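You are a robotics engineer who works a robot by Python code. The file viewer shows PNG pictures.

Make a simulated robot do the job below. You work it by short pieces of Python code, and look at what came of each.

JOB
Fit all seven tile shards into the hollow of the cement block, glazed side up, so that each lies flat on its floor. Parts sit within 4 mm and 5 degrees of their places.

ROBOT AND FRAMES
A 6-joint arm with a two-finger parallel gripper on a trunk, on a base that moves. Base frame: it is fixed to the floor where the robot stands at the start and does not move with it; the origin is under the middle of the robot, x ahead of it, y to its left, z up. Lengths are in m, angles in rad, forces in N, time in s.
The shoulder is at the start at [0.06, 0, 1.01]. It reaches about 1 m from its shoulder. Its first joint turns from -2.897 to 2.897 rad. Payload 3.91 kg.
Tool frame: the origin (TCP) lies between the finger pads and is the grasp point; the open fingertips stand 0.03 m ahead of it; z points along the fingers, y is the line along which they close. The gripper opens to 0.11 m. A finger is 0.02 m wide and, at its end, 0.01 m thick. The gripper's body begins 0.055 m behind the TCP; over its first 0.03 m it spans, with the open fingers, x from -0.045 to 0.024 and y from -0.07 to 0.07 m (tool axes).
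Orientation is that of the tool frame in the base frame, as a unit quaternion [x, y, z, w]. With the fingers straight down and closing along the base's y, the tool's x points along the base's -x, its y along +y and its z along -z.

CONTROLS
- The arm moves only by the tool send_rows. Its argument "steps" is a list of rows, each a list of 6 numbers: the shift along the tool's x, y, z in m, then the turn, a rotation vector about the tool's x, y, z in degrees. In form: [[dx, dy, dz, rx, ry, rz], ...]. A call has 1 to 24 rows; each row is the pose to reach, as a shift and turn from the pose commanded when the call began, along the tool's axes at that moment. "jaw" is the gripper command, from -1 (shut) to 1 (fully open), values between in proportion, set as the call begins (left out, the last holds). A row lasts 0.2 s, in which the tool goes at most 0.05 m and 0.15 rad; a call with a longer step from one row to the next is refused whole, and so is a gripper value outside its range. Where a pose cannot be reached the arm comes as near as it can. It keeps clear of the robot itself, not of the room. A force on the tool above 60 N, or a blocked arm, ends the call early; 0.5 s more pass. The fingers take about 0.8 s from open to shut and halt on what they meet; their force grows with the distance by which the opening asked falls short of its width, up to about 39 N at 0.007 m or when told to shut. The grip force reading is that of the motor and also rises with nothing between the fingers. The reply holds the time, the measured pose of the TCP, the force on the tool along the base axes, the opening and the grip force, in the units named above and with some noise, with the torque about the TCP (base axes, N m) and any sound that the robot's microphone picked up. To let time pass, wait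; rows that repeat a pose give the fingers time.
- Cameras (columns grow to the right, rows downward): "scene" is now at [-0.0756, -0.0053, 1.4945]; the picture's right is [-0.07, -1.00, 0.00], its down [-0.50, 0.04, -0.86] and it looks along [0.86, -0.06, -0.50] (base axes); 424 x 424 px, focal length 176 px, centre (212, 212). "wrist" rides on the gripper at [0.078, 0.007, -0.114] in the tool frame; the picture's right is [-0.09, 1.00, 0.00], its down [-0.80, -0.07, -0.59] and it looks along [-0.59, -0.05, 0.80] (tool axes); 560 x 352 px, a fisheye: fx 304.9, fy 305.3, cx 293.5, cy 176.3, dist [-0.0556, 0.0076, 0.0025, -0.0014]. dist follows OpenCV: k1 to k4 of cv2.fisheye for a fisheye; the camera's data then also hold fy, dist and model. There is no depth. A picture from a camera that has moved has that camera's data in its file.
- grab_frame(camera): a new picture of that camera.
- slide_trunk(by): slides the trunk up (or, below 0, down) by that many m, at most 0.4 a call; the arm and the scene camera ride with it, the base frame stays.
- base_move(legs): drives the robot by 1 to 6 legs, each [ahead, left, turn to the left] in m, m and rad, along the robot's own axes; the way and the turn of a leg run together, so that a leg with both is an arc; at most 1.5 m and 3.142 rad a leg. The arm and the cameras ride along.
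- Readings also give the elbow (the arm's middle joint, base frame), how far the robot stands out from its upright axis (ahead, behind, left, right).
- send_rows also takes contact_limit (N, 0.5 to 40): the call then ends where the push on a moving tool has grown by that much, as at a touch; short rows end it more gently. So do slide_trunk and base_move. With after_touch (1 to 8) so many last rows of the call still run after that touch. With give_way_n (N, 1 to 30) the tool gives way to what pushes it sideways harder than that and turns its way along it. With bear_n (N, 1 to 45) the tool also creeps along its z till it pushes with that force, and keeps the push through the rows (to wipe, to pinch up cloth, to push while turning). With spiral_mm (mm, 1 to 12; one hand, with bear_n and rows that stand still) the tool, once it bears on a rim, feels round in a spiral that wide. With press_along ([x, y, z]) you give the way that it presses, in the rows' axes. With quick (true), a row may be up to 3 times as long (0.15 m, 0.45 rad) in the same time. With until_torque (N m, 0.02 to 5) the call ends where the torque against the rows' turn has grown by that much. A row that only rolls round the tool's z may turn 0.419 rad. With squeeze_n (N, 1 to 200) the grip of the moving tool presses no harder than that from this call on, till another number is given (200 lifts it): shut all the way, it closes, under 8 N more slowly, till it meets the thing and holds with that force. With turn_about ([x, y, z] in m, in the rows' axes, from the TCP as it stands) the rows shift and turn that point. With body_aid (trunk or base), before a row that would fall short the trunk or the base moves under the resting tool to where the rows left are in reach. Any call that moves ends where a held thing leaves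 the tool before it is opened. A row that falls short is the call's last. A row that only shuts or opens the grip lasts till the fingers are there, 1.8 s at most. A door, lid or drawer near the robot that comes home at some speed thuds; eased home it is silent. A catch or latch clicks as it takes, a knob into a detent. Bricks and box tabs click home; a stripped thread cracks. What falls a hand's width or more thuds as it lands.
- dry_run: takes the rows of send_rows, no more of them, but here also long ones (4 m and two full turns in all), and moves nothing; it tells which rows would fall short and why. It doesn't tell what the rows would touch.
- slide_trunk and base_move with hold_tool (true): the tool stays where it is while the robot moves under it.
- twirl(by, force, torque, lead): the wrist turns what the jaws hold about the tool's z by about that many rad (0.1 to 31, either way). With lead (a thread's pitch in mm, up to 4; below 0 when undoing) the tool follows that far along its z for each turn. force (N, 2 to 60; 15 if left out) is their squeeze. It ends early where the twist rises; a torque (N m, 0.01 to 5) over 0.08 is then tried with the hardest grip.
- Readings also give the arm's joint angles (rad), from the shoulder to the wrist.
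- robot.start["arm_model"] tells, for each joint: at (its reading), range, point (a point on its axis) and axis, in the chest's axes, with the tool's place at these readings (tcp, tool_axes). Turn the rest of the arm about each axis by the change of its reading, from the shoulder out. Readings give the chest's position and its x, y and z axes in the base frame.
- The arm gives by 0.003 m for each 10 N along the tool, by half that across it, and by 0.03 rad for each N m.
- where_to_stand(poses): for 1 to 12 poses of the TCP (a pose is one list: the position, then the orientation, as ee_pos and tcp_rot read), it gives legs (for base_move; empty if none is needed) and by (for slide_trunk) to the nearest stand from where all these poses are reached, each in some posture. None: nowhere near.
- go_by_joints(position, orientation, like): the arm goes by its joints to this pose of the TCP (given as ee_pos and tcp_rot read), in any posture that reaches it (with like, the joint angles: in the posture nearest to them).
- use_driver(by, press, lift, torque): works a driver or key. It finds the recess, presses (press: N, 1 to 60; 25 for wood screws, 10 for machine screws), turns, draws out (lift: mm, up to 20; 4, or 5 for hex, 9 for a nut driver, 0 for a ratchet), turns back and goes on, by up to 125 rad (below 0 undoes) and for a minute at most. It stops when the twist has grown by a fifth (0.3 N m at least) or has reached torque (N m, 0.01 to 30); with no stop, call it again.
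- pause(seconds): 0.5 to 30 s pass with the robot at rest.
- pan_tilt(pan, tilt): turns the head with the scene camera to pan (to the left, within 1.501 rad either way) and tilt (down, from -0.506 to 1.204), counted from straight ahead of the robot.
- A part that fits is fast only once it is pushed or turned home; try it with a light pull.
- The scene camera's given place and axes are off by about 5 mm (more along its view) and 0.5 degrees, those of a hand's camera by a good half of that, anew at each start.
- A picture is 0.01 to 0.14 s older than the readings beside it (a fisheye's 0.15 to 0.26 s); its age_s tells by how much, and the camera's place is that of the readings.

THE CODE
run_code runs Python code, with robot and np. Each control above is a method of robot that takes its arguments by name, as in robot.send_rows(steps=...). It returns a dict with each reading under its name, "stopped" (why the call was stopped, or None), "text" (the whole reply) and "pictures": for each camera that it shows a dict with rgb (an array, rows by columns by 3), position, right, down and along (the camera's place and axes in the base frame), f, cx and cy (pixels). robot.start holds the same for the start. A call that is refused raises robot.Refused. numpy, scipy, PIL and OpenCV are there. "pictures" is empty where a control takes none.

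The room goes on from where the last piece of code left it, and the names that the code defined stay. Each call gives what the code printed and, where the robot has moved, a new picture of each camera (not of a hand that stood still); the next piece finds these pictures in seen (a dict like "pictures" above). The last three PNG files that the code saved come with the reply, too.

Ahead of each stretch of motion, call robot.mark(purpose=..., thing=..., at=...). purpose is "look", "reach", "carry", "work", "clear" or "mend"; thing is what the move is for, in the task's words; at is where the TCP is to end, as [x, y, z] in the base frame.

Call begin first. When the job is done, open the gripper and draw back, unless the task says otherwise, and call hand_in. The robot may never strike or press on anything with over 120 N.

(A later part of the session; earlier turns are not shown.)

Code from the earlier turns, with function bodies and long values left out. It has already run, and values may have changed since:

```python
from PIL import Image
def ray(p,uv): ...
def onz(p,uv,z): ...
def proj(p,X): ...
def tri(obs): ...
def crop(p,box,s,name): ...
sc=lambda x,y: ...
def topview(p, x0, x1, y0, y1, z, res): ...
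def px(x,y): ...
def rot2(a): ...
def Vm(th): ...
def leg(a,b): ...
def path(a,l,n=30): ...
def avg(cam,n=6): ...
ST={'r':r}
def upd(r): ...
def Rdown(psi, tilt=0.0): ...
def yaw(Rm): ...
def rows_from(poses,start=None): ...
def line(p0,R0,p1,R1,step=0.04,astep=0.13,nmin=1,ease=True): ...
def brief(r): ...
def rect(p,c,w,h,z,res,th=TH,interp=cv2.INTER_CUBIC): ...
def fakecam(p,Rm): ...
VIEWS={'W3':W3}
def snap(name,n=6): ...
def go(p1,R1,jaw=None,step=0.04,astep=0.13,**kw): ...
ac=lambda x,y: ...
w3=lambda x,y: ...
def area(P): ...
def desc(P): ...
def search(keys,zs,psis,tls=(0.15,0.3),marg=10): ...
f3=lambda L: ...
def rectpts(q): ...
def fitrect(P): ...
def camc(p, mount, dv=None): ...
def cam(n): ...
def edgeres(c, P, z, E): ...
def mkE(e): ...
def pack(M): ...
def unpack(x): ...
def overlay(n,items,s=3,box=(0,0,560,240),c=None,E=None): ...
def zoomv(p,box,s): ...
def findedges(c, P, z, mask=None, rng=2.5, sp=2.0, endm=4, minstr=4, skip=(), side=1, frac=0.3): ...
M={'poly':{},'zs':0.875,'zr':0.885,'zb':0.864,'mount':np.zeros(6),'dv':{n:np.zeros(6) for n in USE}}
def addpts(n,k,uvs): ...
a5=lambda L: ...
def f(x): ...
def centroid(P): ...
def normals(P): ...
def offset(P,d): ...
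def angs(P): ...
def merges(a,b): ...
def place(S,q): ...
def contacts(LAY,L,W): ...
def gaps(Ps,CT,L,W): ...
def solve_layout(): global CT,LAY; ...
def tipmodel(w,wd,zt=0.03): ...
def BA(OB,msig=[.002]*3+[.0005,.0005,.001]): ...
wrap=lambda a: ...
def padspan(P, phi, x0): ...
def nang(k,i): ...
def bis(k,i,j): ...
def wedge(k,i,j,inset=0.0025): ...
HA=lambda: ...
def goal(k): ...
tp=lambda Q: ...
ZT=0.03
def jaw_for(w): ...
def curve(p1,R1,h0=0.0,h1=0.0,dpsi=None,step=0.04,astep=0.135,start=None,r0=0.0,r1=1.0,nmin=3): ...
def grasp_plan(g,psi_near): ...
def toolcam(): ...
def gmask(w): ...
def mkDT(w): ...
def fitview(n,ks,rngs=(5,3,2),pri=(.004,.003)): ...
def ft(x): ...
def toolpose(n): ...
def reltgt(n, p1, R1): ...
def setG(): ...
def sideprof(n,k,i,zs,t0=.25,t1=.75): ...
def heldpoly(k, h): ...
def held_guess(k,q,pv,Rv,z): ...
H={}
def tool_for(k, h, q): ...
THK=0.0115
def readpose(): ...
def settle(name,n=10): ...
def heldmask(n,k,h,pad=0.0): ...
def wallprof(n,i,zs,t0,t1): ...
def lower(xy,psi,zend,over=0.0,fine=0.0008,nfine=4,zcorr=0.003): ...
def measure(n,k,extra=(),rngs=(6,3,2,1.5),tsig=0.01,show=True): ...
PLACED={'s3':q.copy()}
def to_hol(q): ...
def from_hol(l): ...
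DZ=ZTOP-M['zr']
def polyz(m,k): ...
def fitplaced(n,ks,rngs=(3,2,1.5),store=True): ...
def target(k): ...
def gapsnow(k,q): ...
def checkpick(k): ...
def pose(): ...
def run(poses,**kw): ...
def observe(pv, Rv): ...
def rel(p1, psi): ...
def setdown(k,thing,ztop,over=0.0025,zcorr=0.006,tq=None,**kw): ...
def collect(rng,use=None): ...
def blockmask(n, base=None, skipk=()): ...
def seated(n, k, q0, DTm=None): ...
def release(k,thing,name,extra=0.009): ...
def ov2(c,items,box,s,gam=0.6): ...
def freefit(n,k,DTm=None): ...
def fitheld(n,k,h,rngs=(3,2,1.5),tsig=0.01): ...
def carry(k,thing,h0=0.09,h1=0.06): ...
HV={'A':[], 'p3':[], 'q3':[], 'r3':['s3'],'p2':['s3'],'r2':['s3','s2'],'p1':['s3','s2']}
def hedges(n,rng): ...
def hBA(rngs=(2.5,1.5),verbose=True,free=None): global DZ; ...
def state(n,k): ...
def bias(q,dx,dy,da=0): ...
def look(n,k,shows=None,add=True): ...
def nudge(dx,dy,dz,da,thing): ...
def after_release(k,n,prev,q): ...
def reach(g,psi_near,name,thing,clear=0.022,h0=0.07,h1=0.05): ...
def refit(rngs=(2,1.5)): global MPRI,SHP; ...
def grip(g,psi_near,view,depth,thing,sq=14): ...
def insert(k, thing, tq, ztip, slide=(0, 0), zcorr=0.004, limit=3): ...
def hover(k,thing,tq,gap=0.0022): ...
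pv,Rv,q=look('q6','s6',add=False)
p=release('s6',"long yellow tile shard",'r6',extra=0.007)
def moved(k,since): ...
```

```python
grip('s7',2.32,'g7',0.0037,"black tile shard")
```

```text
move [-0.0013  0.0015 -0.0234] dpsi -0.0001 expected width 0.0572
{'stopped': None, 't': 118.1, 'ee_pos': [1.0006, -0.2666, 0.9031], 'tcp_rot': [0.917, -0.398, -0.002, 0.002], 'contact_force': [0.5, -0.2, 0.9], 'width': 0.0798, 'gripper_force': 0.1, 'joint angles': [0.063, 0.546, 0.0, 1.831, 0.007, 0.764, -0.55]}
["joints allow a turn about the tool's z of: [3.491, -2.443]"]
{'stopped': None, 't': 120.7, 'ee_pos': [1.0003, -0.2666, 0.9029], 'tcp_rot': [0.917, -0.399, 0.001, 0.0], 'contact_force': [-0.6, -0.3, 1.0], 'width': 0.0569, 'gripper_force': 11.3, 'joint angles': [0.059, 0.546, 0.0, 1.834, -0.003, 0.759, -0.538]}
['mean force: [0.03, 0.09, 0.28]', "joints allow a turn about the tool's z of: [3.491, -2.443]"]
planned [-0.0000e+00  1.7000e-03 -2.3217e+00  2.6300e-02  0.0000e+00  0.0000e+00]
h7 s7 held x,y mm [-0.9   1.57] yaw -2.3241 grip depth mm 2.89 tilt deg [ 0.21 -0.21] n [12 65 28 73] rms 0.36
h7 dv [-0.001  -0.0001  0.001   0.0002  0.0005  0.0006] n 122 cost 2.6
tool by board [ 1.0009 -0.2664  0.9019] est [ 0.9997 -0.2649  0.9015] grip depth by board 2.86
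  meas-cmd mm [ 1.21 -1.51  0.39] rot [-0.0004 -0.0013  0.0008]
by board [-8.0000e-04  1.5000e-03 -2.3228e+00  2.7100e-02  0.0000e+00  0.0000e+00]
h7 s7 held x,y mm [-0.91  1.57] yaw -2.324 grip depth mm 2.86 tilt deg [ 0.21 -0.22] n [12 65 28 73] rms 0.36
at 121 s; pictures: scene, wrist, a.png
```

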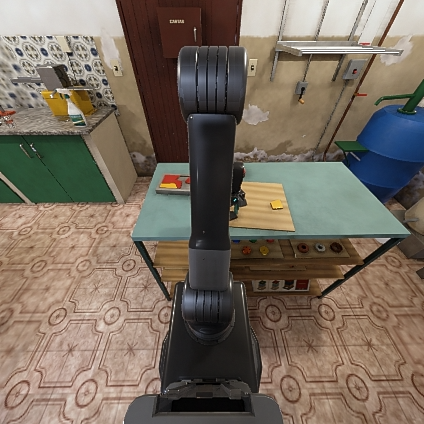

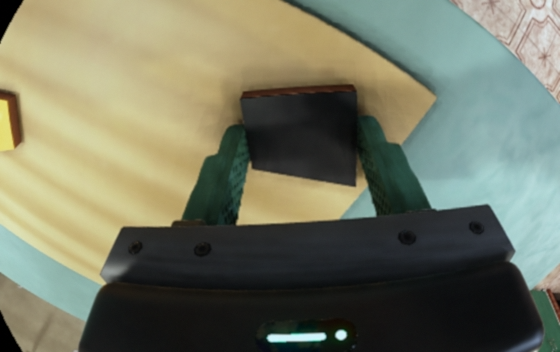

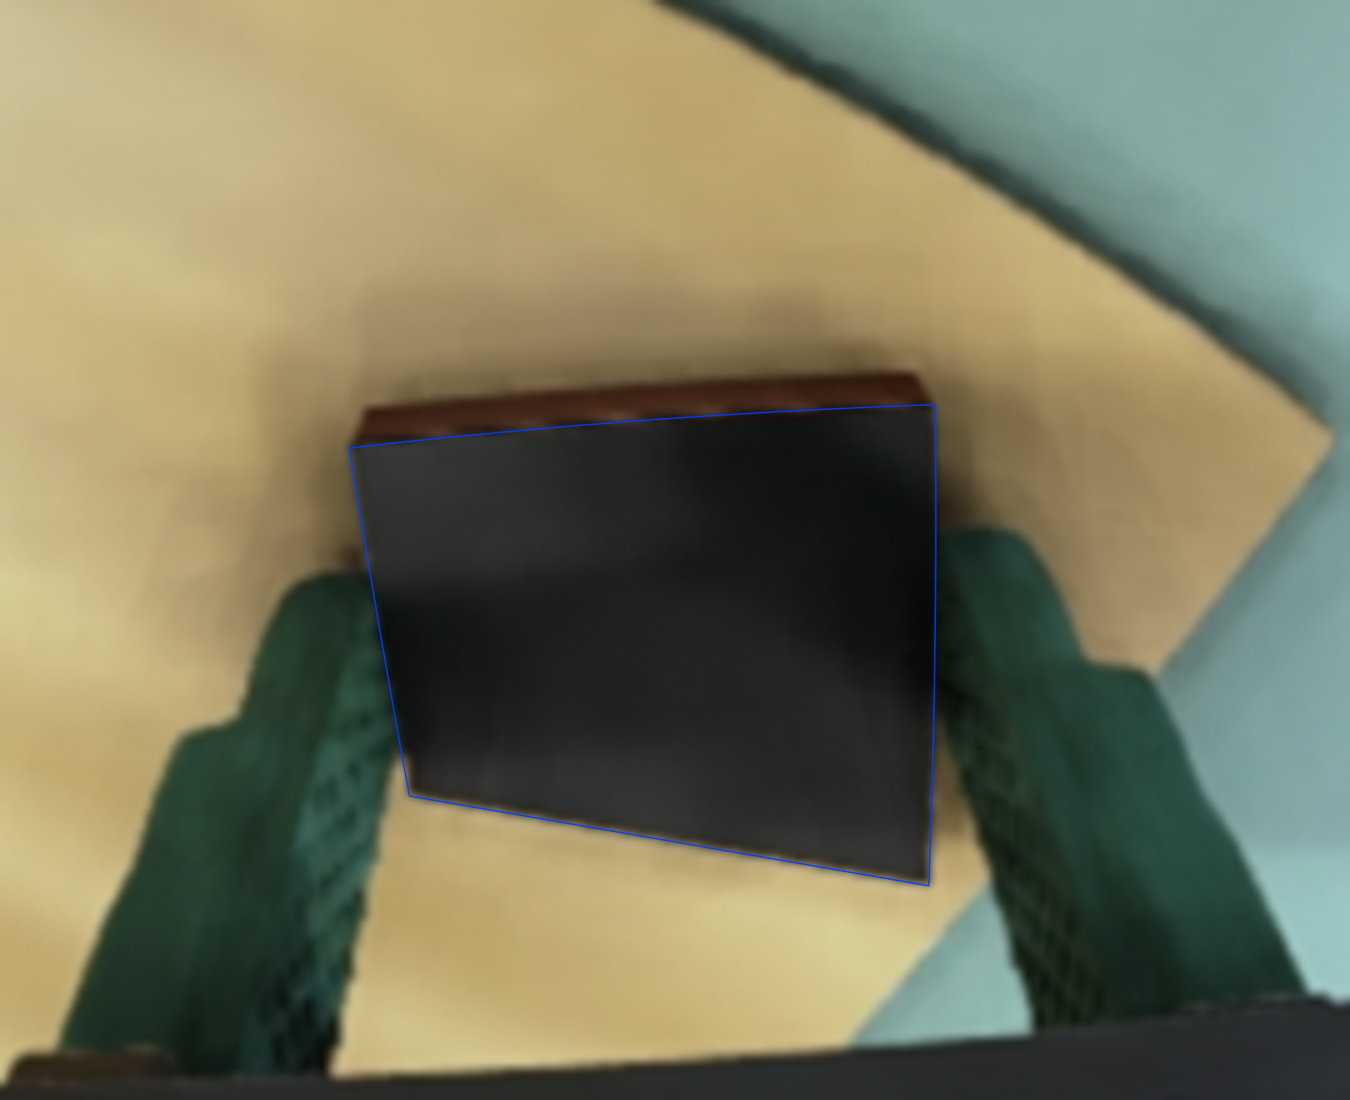

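```python
pv,Rv,q=carry('s7',"black tile shard",h0=0.07,h1=0.045)
tq=target('s7')
```

```text
target s7 vs nominal [-1.63  0.35] 0.12 min gap -0.18 own [('s3', 1.3), ('s3', 2.0), ('s4', 2.3), ('s4', 2.2), ('s5', 1.7), ('s5', 1.2), ('w', 2.3), ('w', 2.2), ('w', 0.9), ('w', 1.4)]
12 every row is in reach
{'stopped': None, 't': 123.6, 'ee_pos': [0.7419, -0.129, 0.9366], 'tcp_rot': [0.776, -0.631, 0.001, 0.0], 'contact_force': [-0.8, 0.1, -0.4], 'width': 0.0566, 'gripper_force': 10.8, 'joint angles': [-0.318, 0.845, 0.0, 1.14, 0.0, 1.157, 0.38]}
["joints allow a turn about the tool's z of: [2.618, -3.316]"]
p7 read [ 0.7423 -0.1288  0.9365] est [ 0.742  -0.1301  0.9358] psi 1.7662 w 0.0566 F [0.23, -0.35, -0.91] grip 11.2
p7 s7 held x,y mm [-0.78  1.62] yaw -2.3291 grip depth mm 2.86 tilt deg [ 0.18 -0.51] n [13 66 29 73] rms 0.41
p7 dv [-0.0009  0.0031  0.0009  0.0001 -0.0001 -0.0004] n 502 cost 37.0
hol [ 0.6832 -0.109   0.189   0.1696  0.1147] out [ 0.683  -0.1093  0.1897  0.2044  0.149 ] zr 0.8868 DZ 0.0034 cost 335.4 6588
gap, wall gap [2.60968213 0.78847597] rms 0.20247862312782558 0.5358488648344347
  s3 off [-0.81  0.45] 0.26
  s2 off [1.08 0.31] -0.02
  s1 off [-0.04 -1.38] -0.04
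  s5 off [-0.63 -1.38] -0.25
  s6 off [ 0.49 -0.61] -0.14
   p7 s3 [(7, -0.36), (29, 0.31)]
   p7 s2 [(10, -0.11), (31, -0.07), (41, -0.4)]
   p7 s1 [(13, -1.06)]
   p7 s5 [(21, -0.31), (15, -0.48)]
   p7 s6 [(30, 0.02), (42, 0.24), (18, -0.15), (63, 0.12)]
   p7 hol [(100, 0.21)]
   p7 out [(23, 0.1), (52, -0.16)]
tool [ 0.7413 -0.1296  0.9352] tilt [-0.0006 -0.0008] top above seated mm 18.0 tips above rim 18.5 off [-2.29  0.77] -0.44
gaps [('s3', 0.5), ('s3', 1.7), ('s4', 2.2), ('s4', 2.3), ('s5', 1.1), ('s5', 1.1), ('w', 3.3), ('w', 2.8), ('w', 1.7), ('w', 1.6)]
  meas-cmd mm [-0.67  0.54 -0.53] rot [-0.0008  0.0006 -0.0043]
target s7 vs nominal [-1.63  0.26] 0.09 min gap 0.01 own [('s3', 1.4), ('s3', 2.0), ('s4', 2.3), ('s4', 2.3), ('s5', 1.6), ('s5', 1.2), ('w', 2.4), ('w', 2.3), ('w', 0.9), ('w', 1.4)]
at 124 s; pictures: scene, wrist, a.png
```

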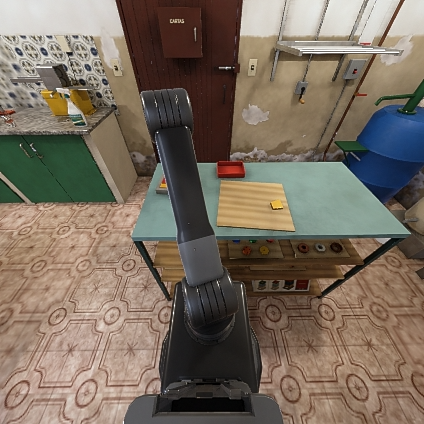

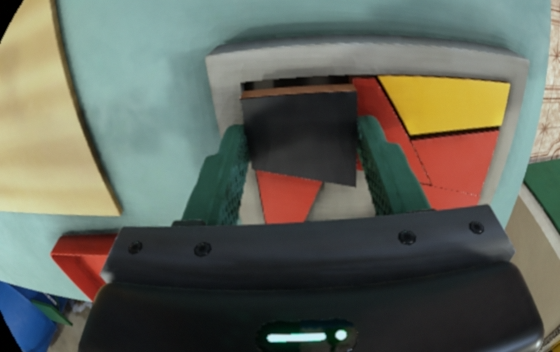

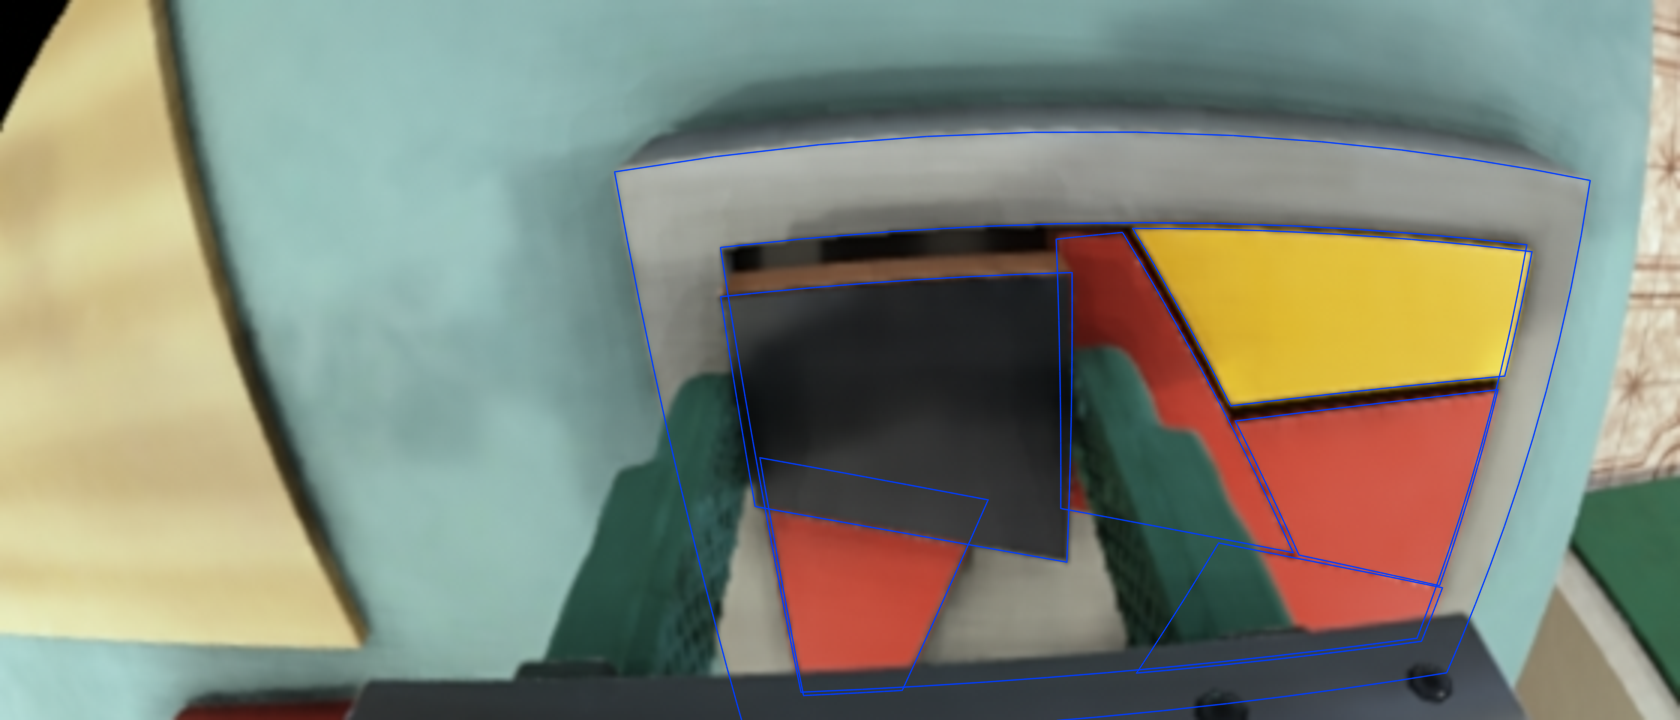

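```python
tq1=bias(tq,0.4,-0.5,-0.1);gapsnow('s7',tq1)
xy,psi=tool_for('s7',H['s7'],tq1)
insert('s7',"black tile shard",tq1,M['zr']+DZ+THK-0.0012-(ZT-H['s7'][3]),zcorr=0.003,limit=2.5)
pv,Rv,q=look('o7','s7',add=False)
```

```text
gaps [('s3', 1.7), ('s3', 2.4), ('s4', 3.1), ('s4', 3.2), ('s5', 2.0), ('s5', 1.6), ('w', 2.0), ('w', 1.9), ('w', 0.4), ('w', 0.8)]
correction mm [ 1.22 -0.8  -7.67] deg 0.43
{'stopped': None, 't': 126.3, 'ee_pos': [0.7454, -0.1308, 0.9282], 'tcp_rot': [0.776, -0.631, 0.002, 0.0], 'contact_force': [-0.3, -0.2, -0.5], 'width': 0.0566, 'gripper_force': 10.5, 'joint angles': [-0.314, 0.852, 0.0, 1.154, -0.002, 1.14, 0.379]}
["joints allow a turn about the tool's z of: [2.618, -3.316]"]
o7 read [ 0.7454 -0.1308  0.9283] est [ 0.7429 -0.1306  0.9278] psi 1.7762 w 0.0566 F [-0.17, -0.02, -0.68] grip 10.9
o7 s7 held x,y mm [-0.8   1.84] yaw -2.334 grip depth mm 2.91 tilt deg [ 0.57 -0.34] n [13 64 28 74] rms 0.48
o7 dv [-0.0012  0.001   0.0013  0.0007  0.0009 -0.0007] n 440 cost 21.7
tool [ 0.7434 -0.1306  0.9275] tilt [ 0.0006 -0.0023] top above seated mm 10.3 tips above rim 10.7 off [-0.64 -0.65] -0.14
gaps [('s3', 2.2), ('s3', 3.1), ('s4', 3.3), ('s4', 3.4), ('s5', 2.1), ('s5', 1.9), ('w', 1.5), ('w', 1.3), ('w', 0.1), ('w', 0.4)]
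  meas-cmd mm [ 0.52  0.07 -0.35] rot [-0.0023 -0.0006 -0.0004]
at 127 s; pictures: scene, wrist, a.png
```

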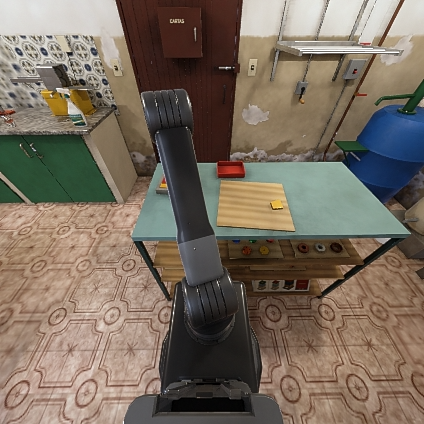

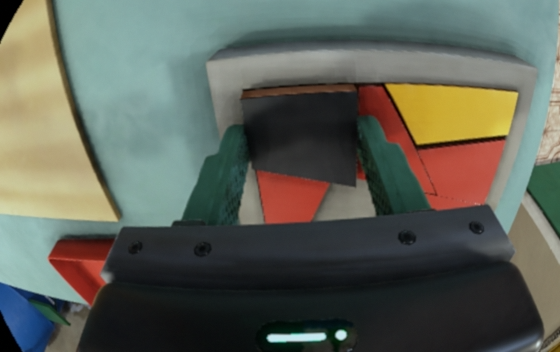

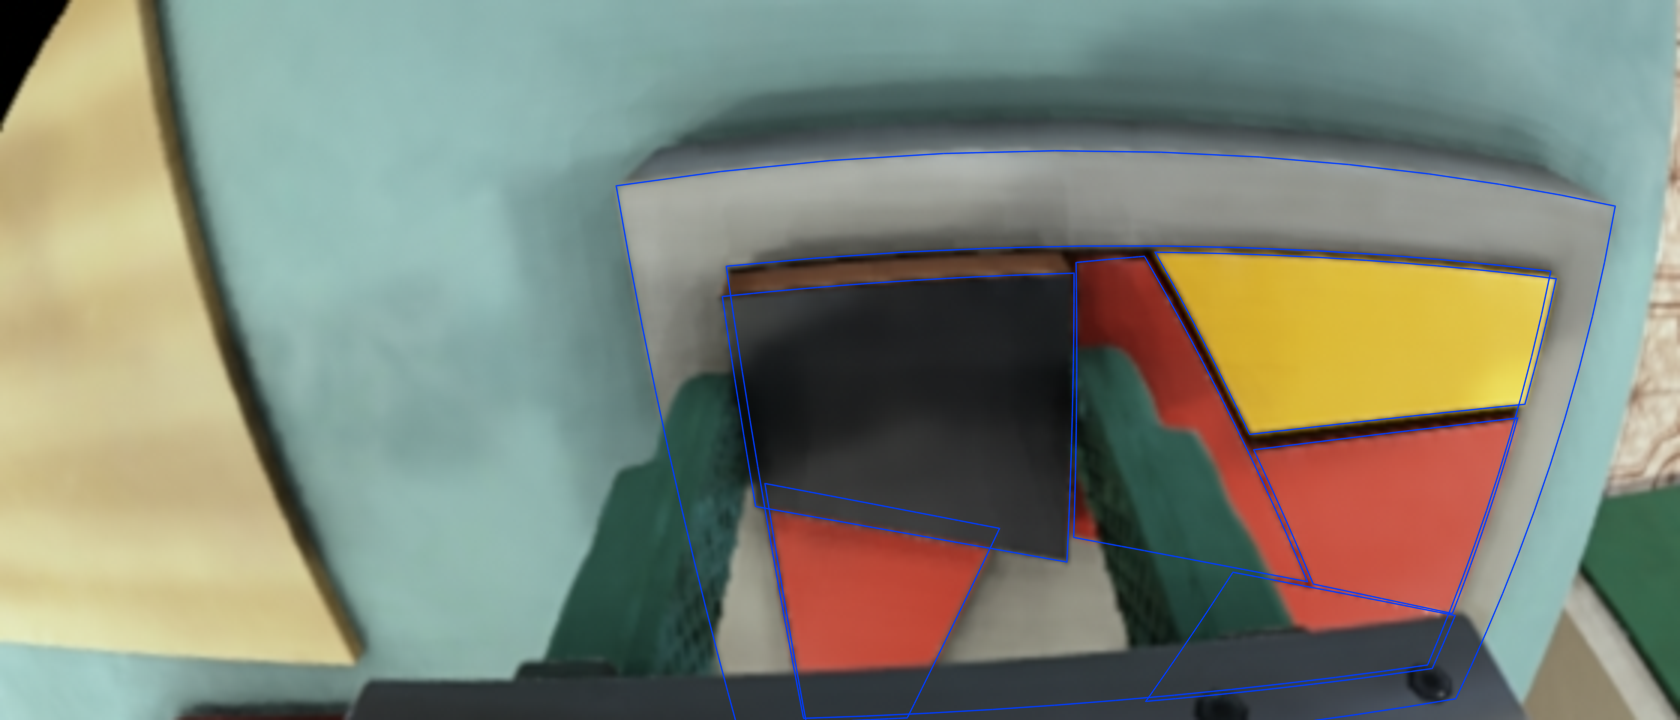

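```python
tq2=bias(q,-0.4,1.1,0.0);gapsnow('s7',tq2)
xy,psi=tool_for('s7',H['s7'],tq2);p1,ps1=rel(np.r_[xy,M['zr']+DZ+0.0025+ZT],psi);p0,R0=pose();print(((p1-p0)*1000).round(2))
ps=[(np.r_[p0[:2]+(p1-p0)[:2]*a,p0[2]+(p1-p0)[2]*b],R0) for a,b in((.7,.05),(1,.18),(1,.4),(1,.62),(1,.82),(1,1))]
robot.mark(purpose="carry",thing="black tile shard",at=[float(v) for v in p1])
run(ps,contact_limit=2.5)
pv,Rv,q=look('q7','s7',add=False)
```

```text
gaps [('s3', 1.9), ('s3', 2.7), ('s4', 2.4), ('s4', 2.4), ('s5', 1.2), ('s5', 1.0), ('w', 1.9), ('w', 1.7), ('w', 1.2), ('w', 1.5)]
[-0.58  0.94 -4.86]
{'stopped': None, 't': 128.2, 'ee_pos': [0.7444, -0.1289, 0.9247], 'tcp_rot': [0.776, -0.631, 0.002, 0.0], 'contact_force': [-0.6, -0.3, -0.2], 'width': 0.0566, 'gripper_force': 11.4, 'joint angles': [-0.314, 0.857, 0.0, 1.154, -0.002, 1.133, 0.379]}
["joints allow a turn about the tool's z of: [2.618, -3.316]"]
q7 read [ 0.7444 -0.129   0.9247] est [ 0.7426 -0.1297  0.9228] psi 1.7762 w 0.0566 F [0.1, -0.1, 0.09] grip 11.2
q7 s7 held x,y mm [-0.97  2.09] yaw -2.3193 grip depth mm 2.88 tilt deg [-0.01 -0.54] n [12 65 25 73] rms 0.53
q7 dv [-0.0006  0.0013  0.0006 -0.     -0.0001 -0.0007] n 437 cost 20.7
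tool [ 0.7434 -0.1298  0.9237] tilt [ 0.0007 -0.0019] top above seated mm 6.4 tips above rim 6.9 off [-0.73  0.3 ] 0.71
gaps [('s3', 2.5), ('s3', 2.5), ('s4', 2.9), ('s4', 2.8), ('s5', 1.6), ('s5', 0.7), ('w', 1.2), ('w', 1.6), ('w', 0.7), ('w', 1.8)]
  meas-cmd mm [ 0.86 -0.11  0.86] rot [-0.0012 -0.0005 -0.0001]
at 129 s; pictures: scene, wrist, a.png
```

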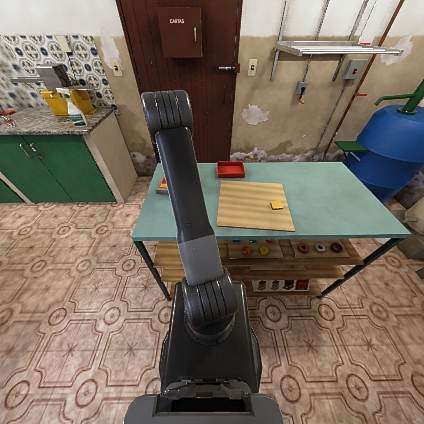

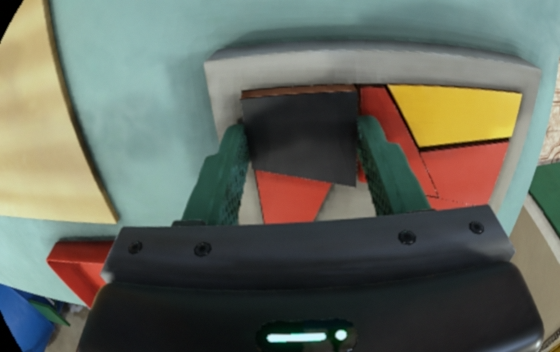

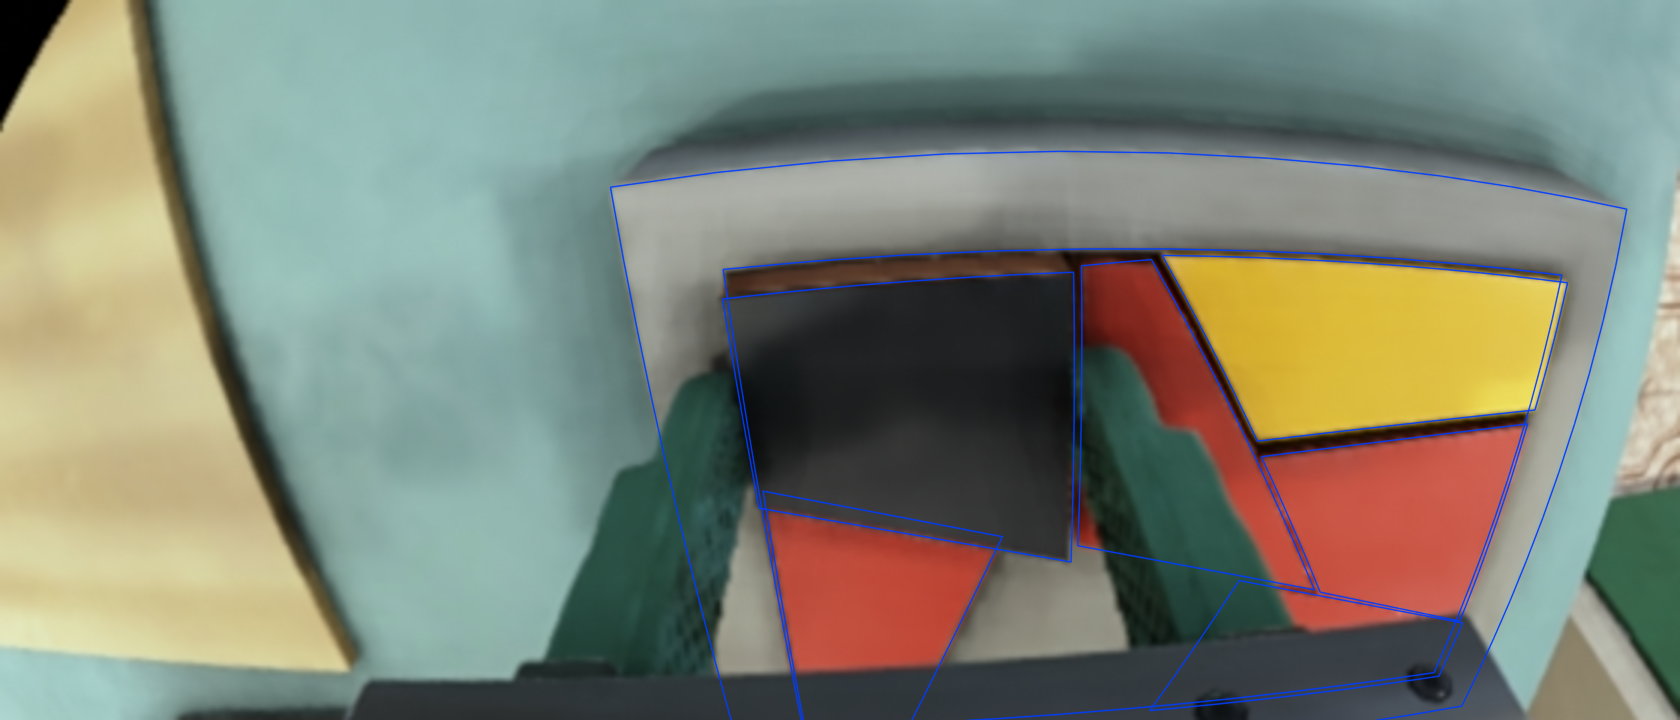

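```python
def gm(n,box,s,gam=0.55):
    im=(255*(VIEWS[n]['rgb']/255.)**gam).astype(np.uint8);return np.array(Image.fromarray(im).crop(box).resize(((box[2]-box[0])*s,(box[3]-box[1])*s),Image.BICUBIC))
Image.fromarray(np.vstack([gm('o7',(215,70,395,200),7),gm('q7',(215,70,395,200),7)])).save('a.png')
for n in('h7','p7','o7','q7'):
    c=dict(toolcam(),rgb=VIEWS[n]['rgb']);P=heldpoly('s7',H['s7']);E=mkE(findedges(c,P,None,mask=mkDT(VIEWS[n]['width'])+2,rng=2,sp=1.5,frac=.6));r_=edgeres(c,P,None,E)
    print(n,[(np.median(r_[E['i']==i][:len(r_[E['i']==i])//2]).round(2),np.median(r_[E['i']==i][len(r_[E['i']==i])//2:]).round(2)) for i in range(4)])
print(ST['r']['text'])
```

```text
h7 [(np.float64(0.97), np.float64(0.81)), (np.float64(0.07), np.float64(0.06)), (np.float64(-1.21), np.float64(-0.87)), (np.float64(0.19), np.float64(0.07))]
p7 [(np.float64(0.06), np.float64(0.76)), (np.float64(-0.0), np.float64(0.1)), (np.float64(-1.17), np.float64(-0.85)), (np.float64(0.06), np.float64(0.9))]
o7 [(np.float64(-0.14), np.float64(0.47)), (np.float64(0.03), np.float64(0.05)), (np.float64(-1.24), np.float64(0.29)), (np.float64(0.03), np.float64(0.72))]
q7 [(np.float64(-0.19), np.float64(0.75)), (np.float64(0.02), np.float64(0.06)), (np.float64(-1.18), np.float64(0.25)), (np.float64(0.02), np.float64(0.46))]
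t: 128.7
ee_pos: [0.7444, -0.129, 0.9247]
tcp_rot: [0.776, -0.631, 0.002, 0.0]
contact_force: [0.4, -0.1, 0.0]
mean force: [0.1, -0.1, 0.09]
ft_torque: [-0.04, -0.01, 0.02]
width: 0.0566
gripper_force: 11.2
joint angles: [-0.314, 0.857, 0.0, 1.154, -0.002, 1.133, 0.379]
elbow: [0.8617, -0.4197, 1.3283]
trunk travel left (down, up): [-0.425, 0.115]
robot x, y, heading: [1.035, -0.7173, 1.844]
stands out: [0.696, 0.28, 0.28, 0.28]
chest position: [1.0334, -0.7204, 1.0089]
chest axes: [[-0.2653, 0.9642, -0.0016], [-0.9642, -0.2653, -0.0006], [-0.001, 0.0014, 1.0]]
head pan, tilt: [-0.002, 0.801]
at 129 s; pictures: a.png
```

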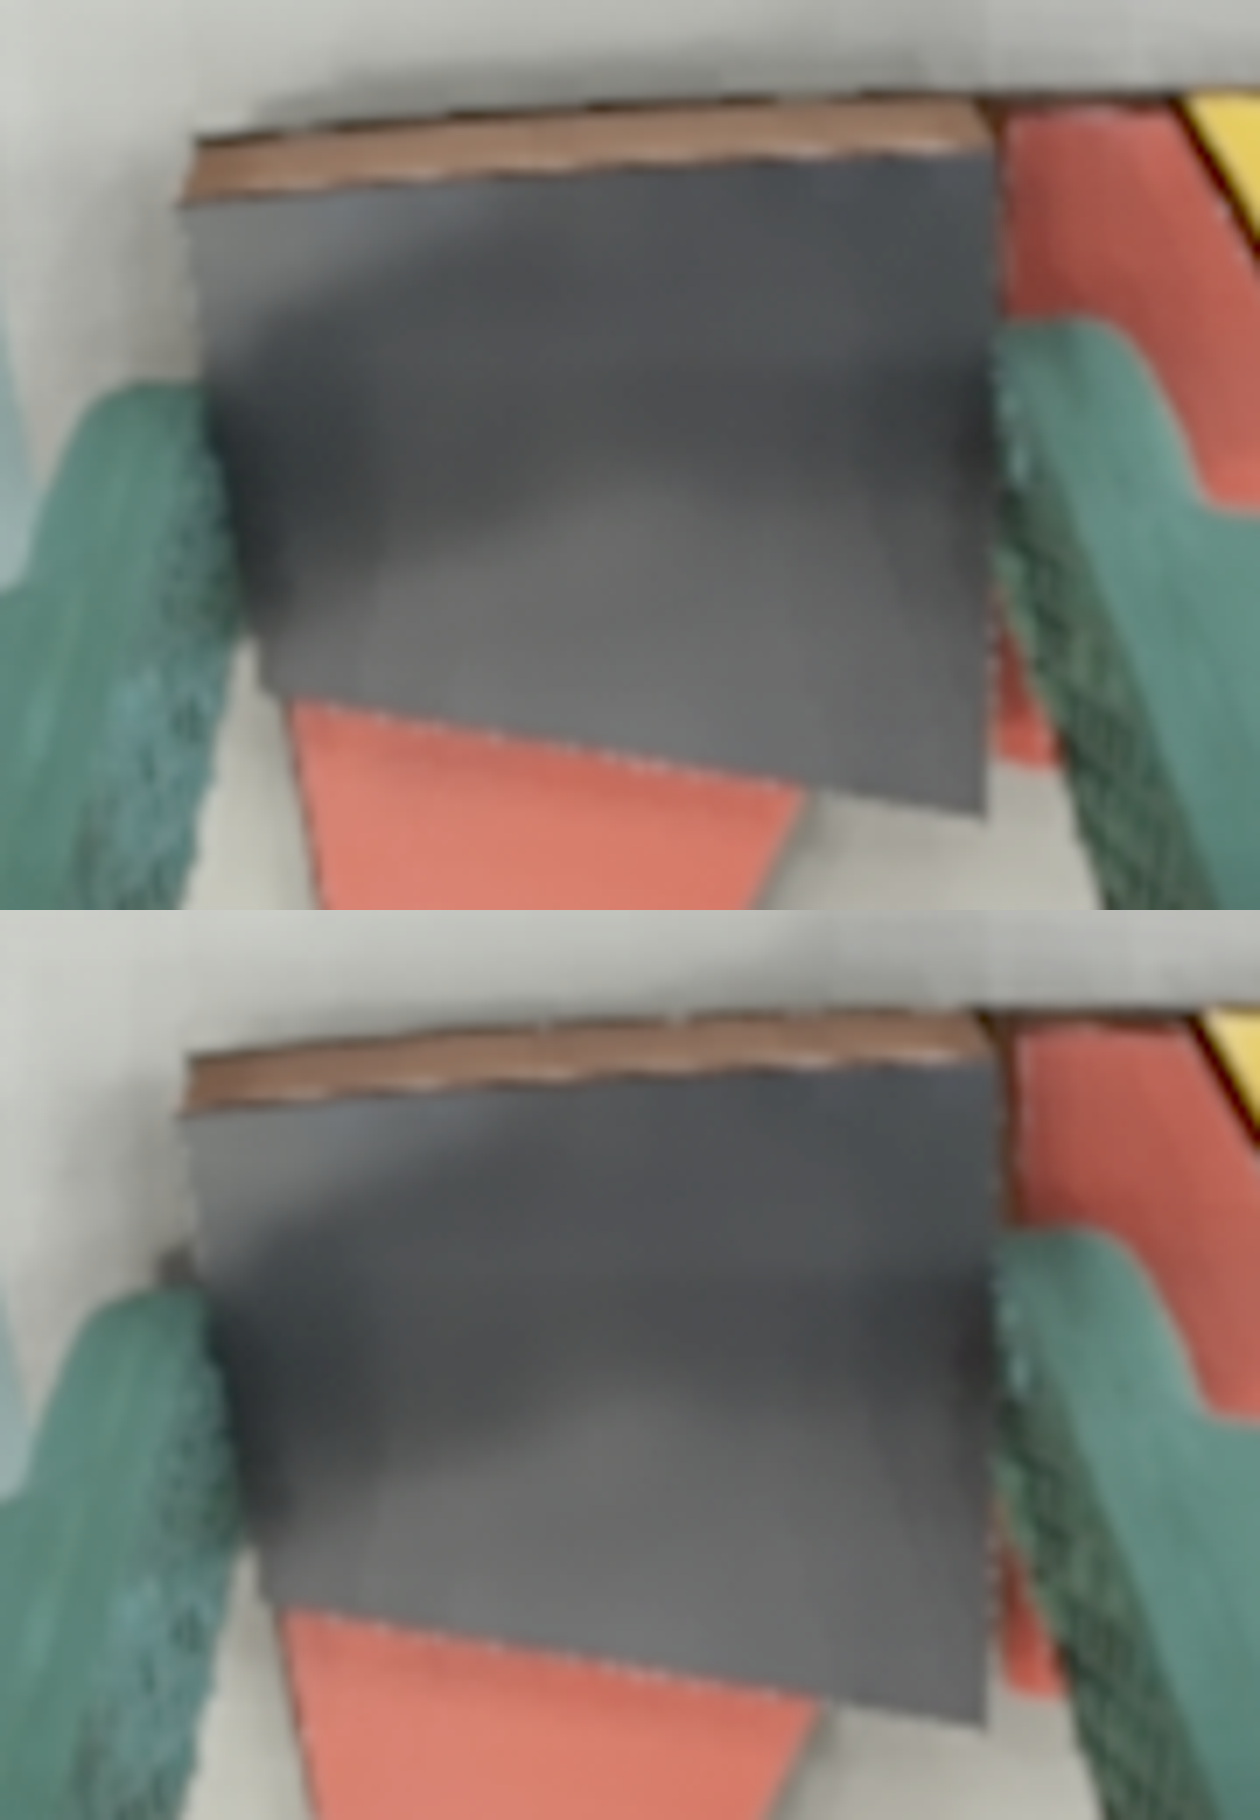

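```python
p=release('s7',"black tile shard",'r7',extra=0.007)
M['dv']['r7']=M['dv']['q7'].copy();fitplaced('r7',list(PLACED),store=False)
q[2]-=0.006
after_release('s7','r7','q7',q)
Image.fromarray(gm('r7',(190,30,560,230),4,0.7)).save('b.png')
```

```text
{'stopped': None, 't': 129.3, 'ee_pos': [0.7423, -0.1288, 0.9238], 'tcp_rot': [0.776, -0.631, 0.002, 0.0], 'contact_force': [0.2, 0.2, 0.3], 'width': 0.0638, 'gripper_force': 0.1, 'joint angles': [-0.314, 0.86, 0.0, 1.148, -0.002, 1.134, 0.379]}
['mean force: [0.13, 0.03, -0.49]', "joints allow a turn about the tool's z of: [2.618, -3.316]"]
  s3 seen off its place by [-0.42 -0.3 ] 0.21 was [-0.81  0.45] 0.26 n [11 39  5 31]
  s2 seen off its place by [ 1.65 -0.12] -0.25 was [1.08 0.31] -0.02 n [ 0  0 36 53]
  s5 seen off its place by [-0.36 -1.87] 0.05 was [-0.63 -1.38] -0.25 n [30  0 21  0]
  s6 seen off its place by [ 1.08 -1.39] -0.11 was [ 0.49 -0.61] -0.14 n [38 57 25 86]
hol [ 0.6832 -0.109   0.1894  0.1696  0.1147] out [ 0.6831 -0.1093  0.1898  0.2044  0.149 ] zr 0.8868 DZ 0.0034 cost 372.7 7212
gap, wall gap [2.6101222  0.80173555] rms 0.20245743648665648 0.5358657552406008
  s3 off [-0.84  0.43] 0.23
  s2 off [1.08 0.48] -0.02
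  s1 off [-0.04 -1.39] -0.06
  s5 off [-0.65 -1.48] -0.22
  s6 off [ 0.5  -0.56] -0.18
  s7 off [-1.94  2.93] 0.77
   r7 s3 [(8, 0.17), (28, -0.03), (4, -0.02), (24, 0.23)]
   r7 s2 [(28, -0.11), (40, -0.28)]
   r7 s5 [(22, -0.22), (15, -0.34)]
   r7 s6 [(28, 0.02), (42, 0.23), (19, -0.14), (65, 0.15)]
   r7 s7 [(34, -0.13), (53, 0.01)]
   r7 hol [(106, 0.04), (21, 0.3)]
   r7 out [(20, 0.04), (51, -0.05)]
gaps [('s3', 1.5), ('s3', 1.4), ('s4', 0.8), ('s4', 0.7), ('s5', -0.7), ('s5', -1.7), ('w', 2.4), ('w', 2.8), ('w', 3.3), ('w', 4.4)]
r7 s7 held x,y mm [-3.42  3.19] yaw -2.3208 grip depth mm -4.4 tilt deg [1.31 0.75] n [ 7  0 43 70] rms 0.56
free height of its top above seated mm -2.03
at 129 s; pictures: scene, wrist, a.png, b.png
```

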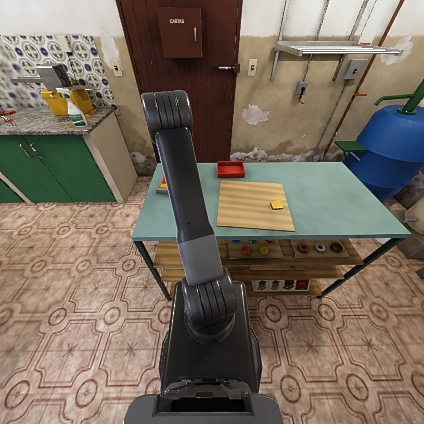

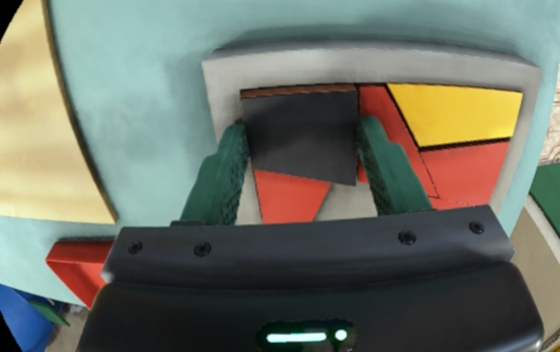

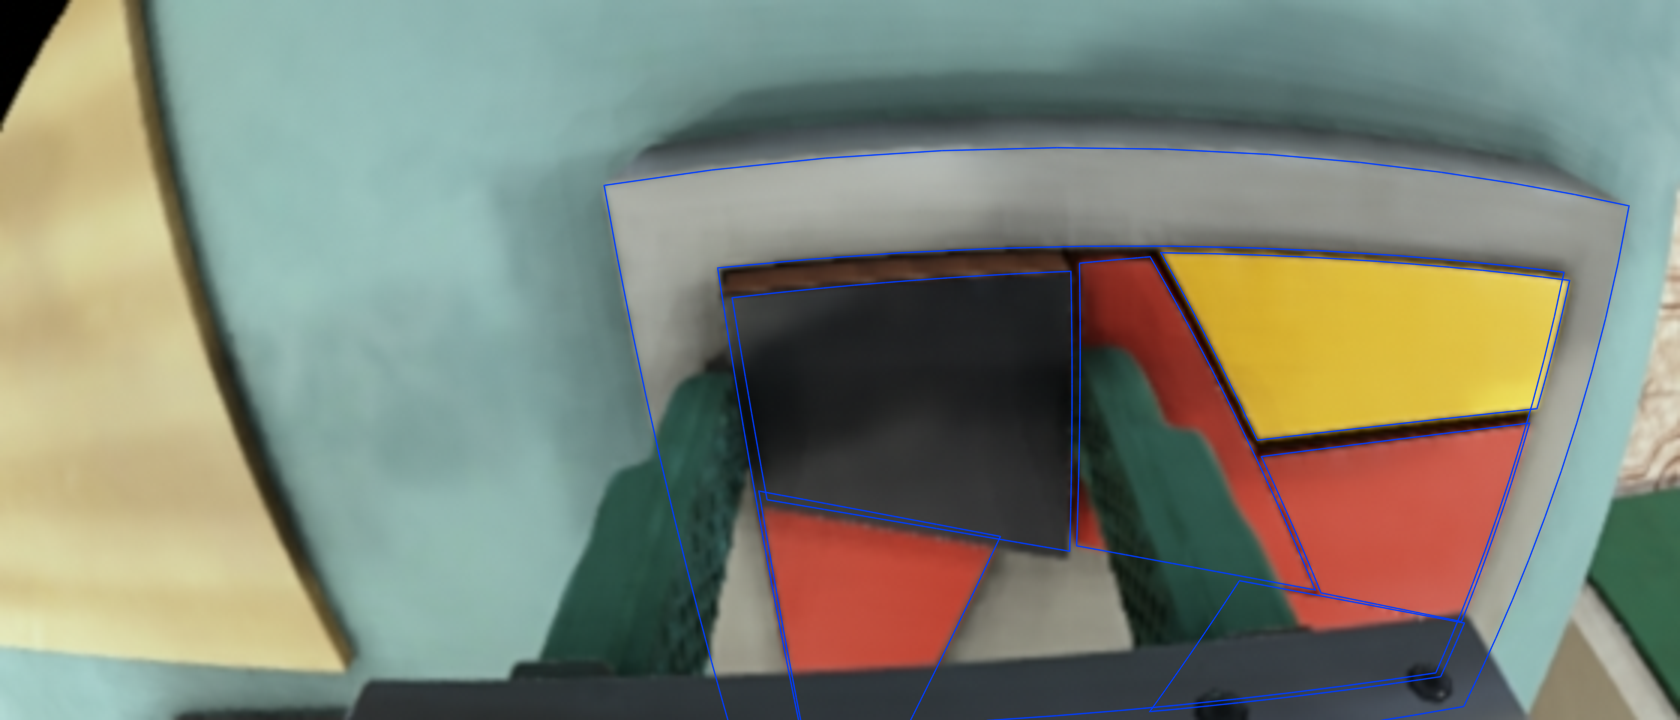

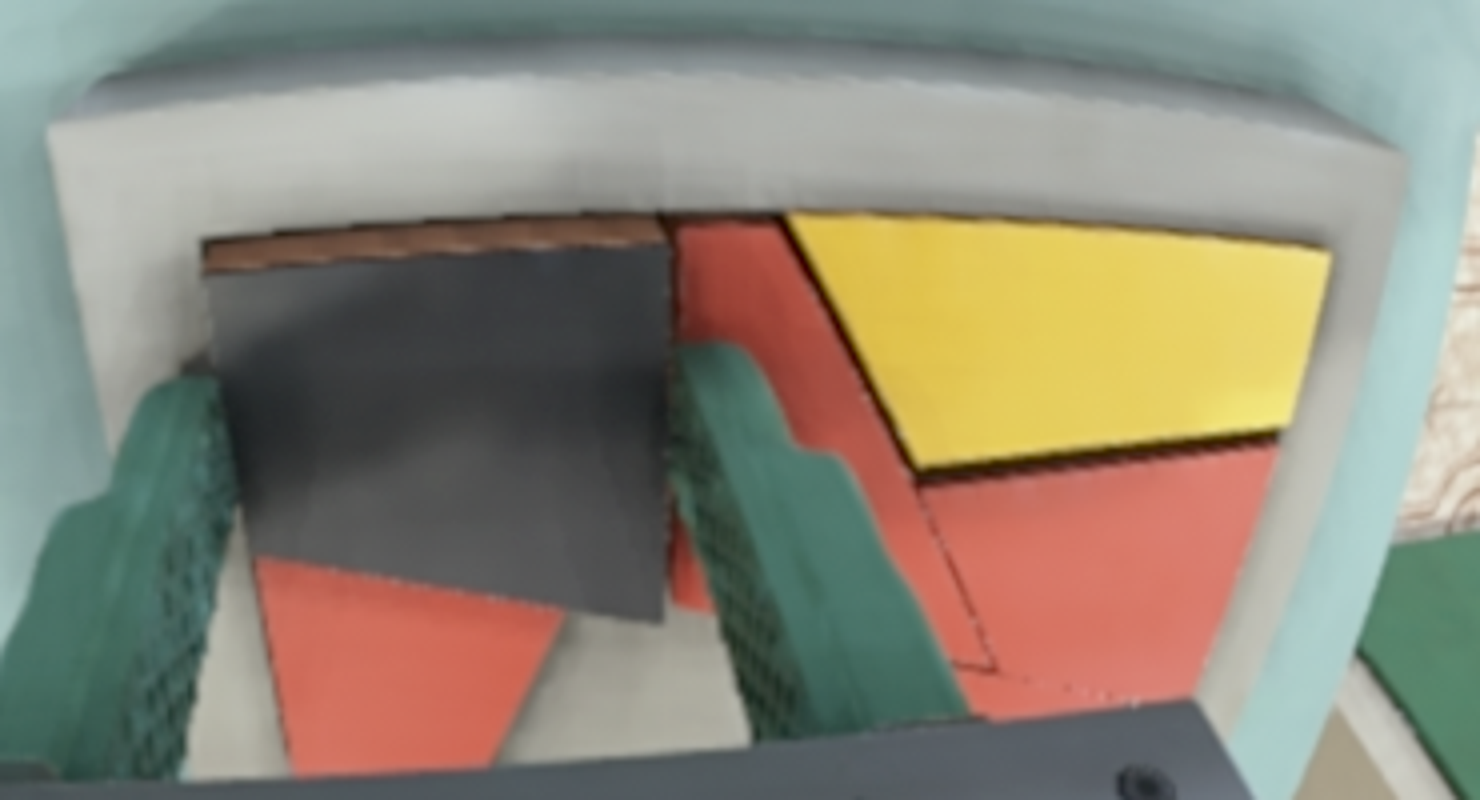

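```python
HV.pop('r7');PLACED.pop('s7')
p=settle('r7');M['dv']['r7']=M['dv']['q7'].copy()
after_release('s7','r7','q7',q)
Image.fromarray(gm('r7',(190,30,560,230),4,0.7)).save('b.png')
```

```text
r7 read [ 0.7424 -0.1288  0.9237] est [ 0.743  -0.1297  0.9232] psi 1.7762 w 0.0638 F [0.36, -0.12, -0.27] grip 0.1
hol [ 0.6832 -0.109   0.1894  0.1695  0.1147] out [ 0.6831 -0.1094  0.1897  0.2043  0.1489] zr 0.8869 DZ 0.0034 cost 379.5 7284
gap, wall gap [2.58588867 0.7742732 ] rms 0.20375577134000666 0.5365122429852158
  s3 off [-0.79  0.41] 0.23
  s2 off [1.11 0.49] -0.03
  s1 off [-0.03 -1.38] -0.06
  s5 off [-0.67 -1.46] -0.2
  s6 off [ 0.5  -0.55] -0.21
  s7 off [-0.07  0.88] 0.16
   r7 s3 [(8, 0.24), (33, 0.15), (4, -0.31), (23, 0.24)]
   r7 s2 [(27, -0.11), (40, -0.28)]
   r7 s5 [(23, -0.34), (15, -0.46), (37, -0.05)]
   r7 s6 [(28, -0.01), (42, 0.19), (19, -0.19), (65, 0.1)]
   r7 s7 [(26, 0.1), (45, 0.38), (22, 1.02), (47, 0.41)]
   r7 hol [(107, 0.01)]
   r7 out [(20, -0.12), (49, -0.06)]
gaps [('s3', 3.0), ('s3', 3.5), ('s4', 1.8), ('s4', 1.8), ('s5', 0.5), ('s5', 0.1), ('w', 0.8), ('w', 0.8), ('w', 1.5), ('w', 2.0)]
r7 s7 held x,y mm [0.31 1.34] yaw -2.3328 grip depth mm -0.11 tilt deg [0.44 0.38] n [37 55 42 66] rms 0.6
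free height of its top above seated mm 2.28
at 130 s; pictures: scene, wrist, a.png, b.png
```

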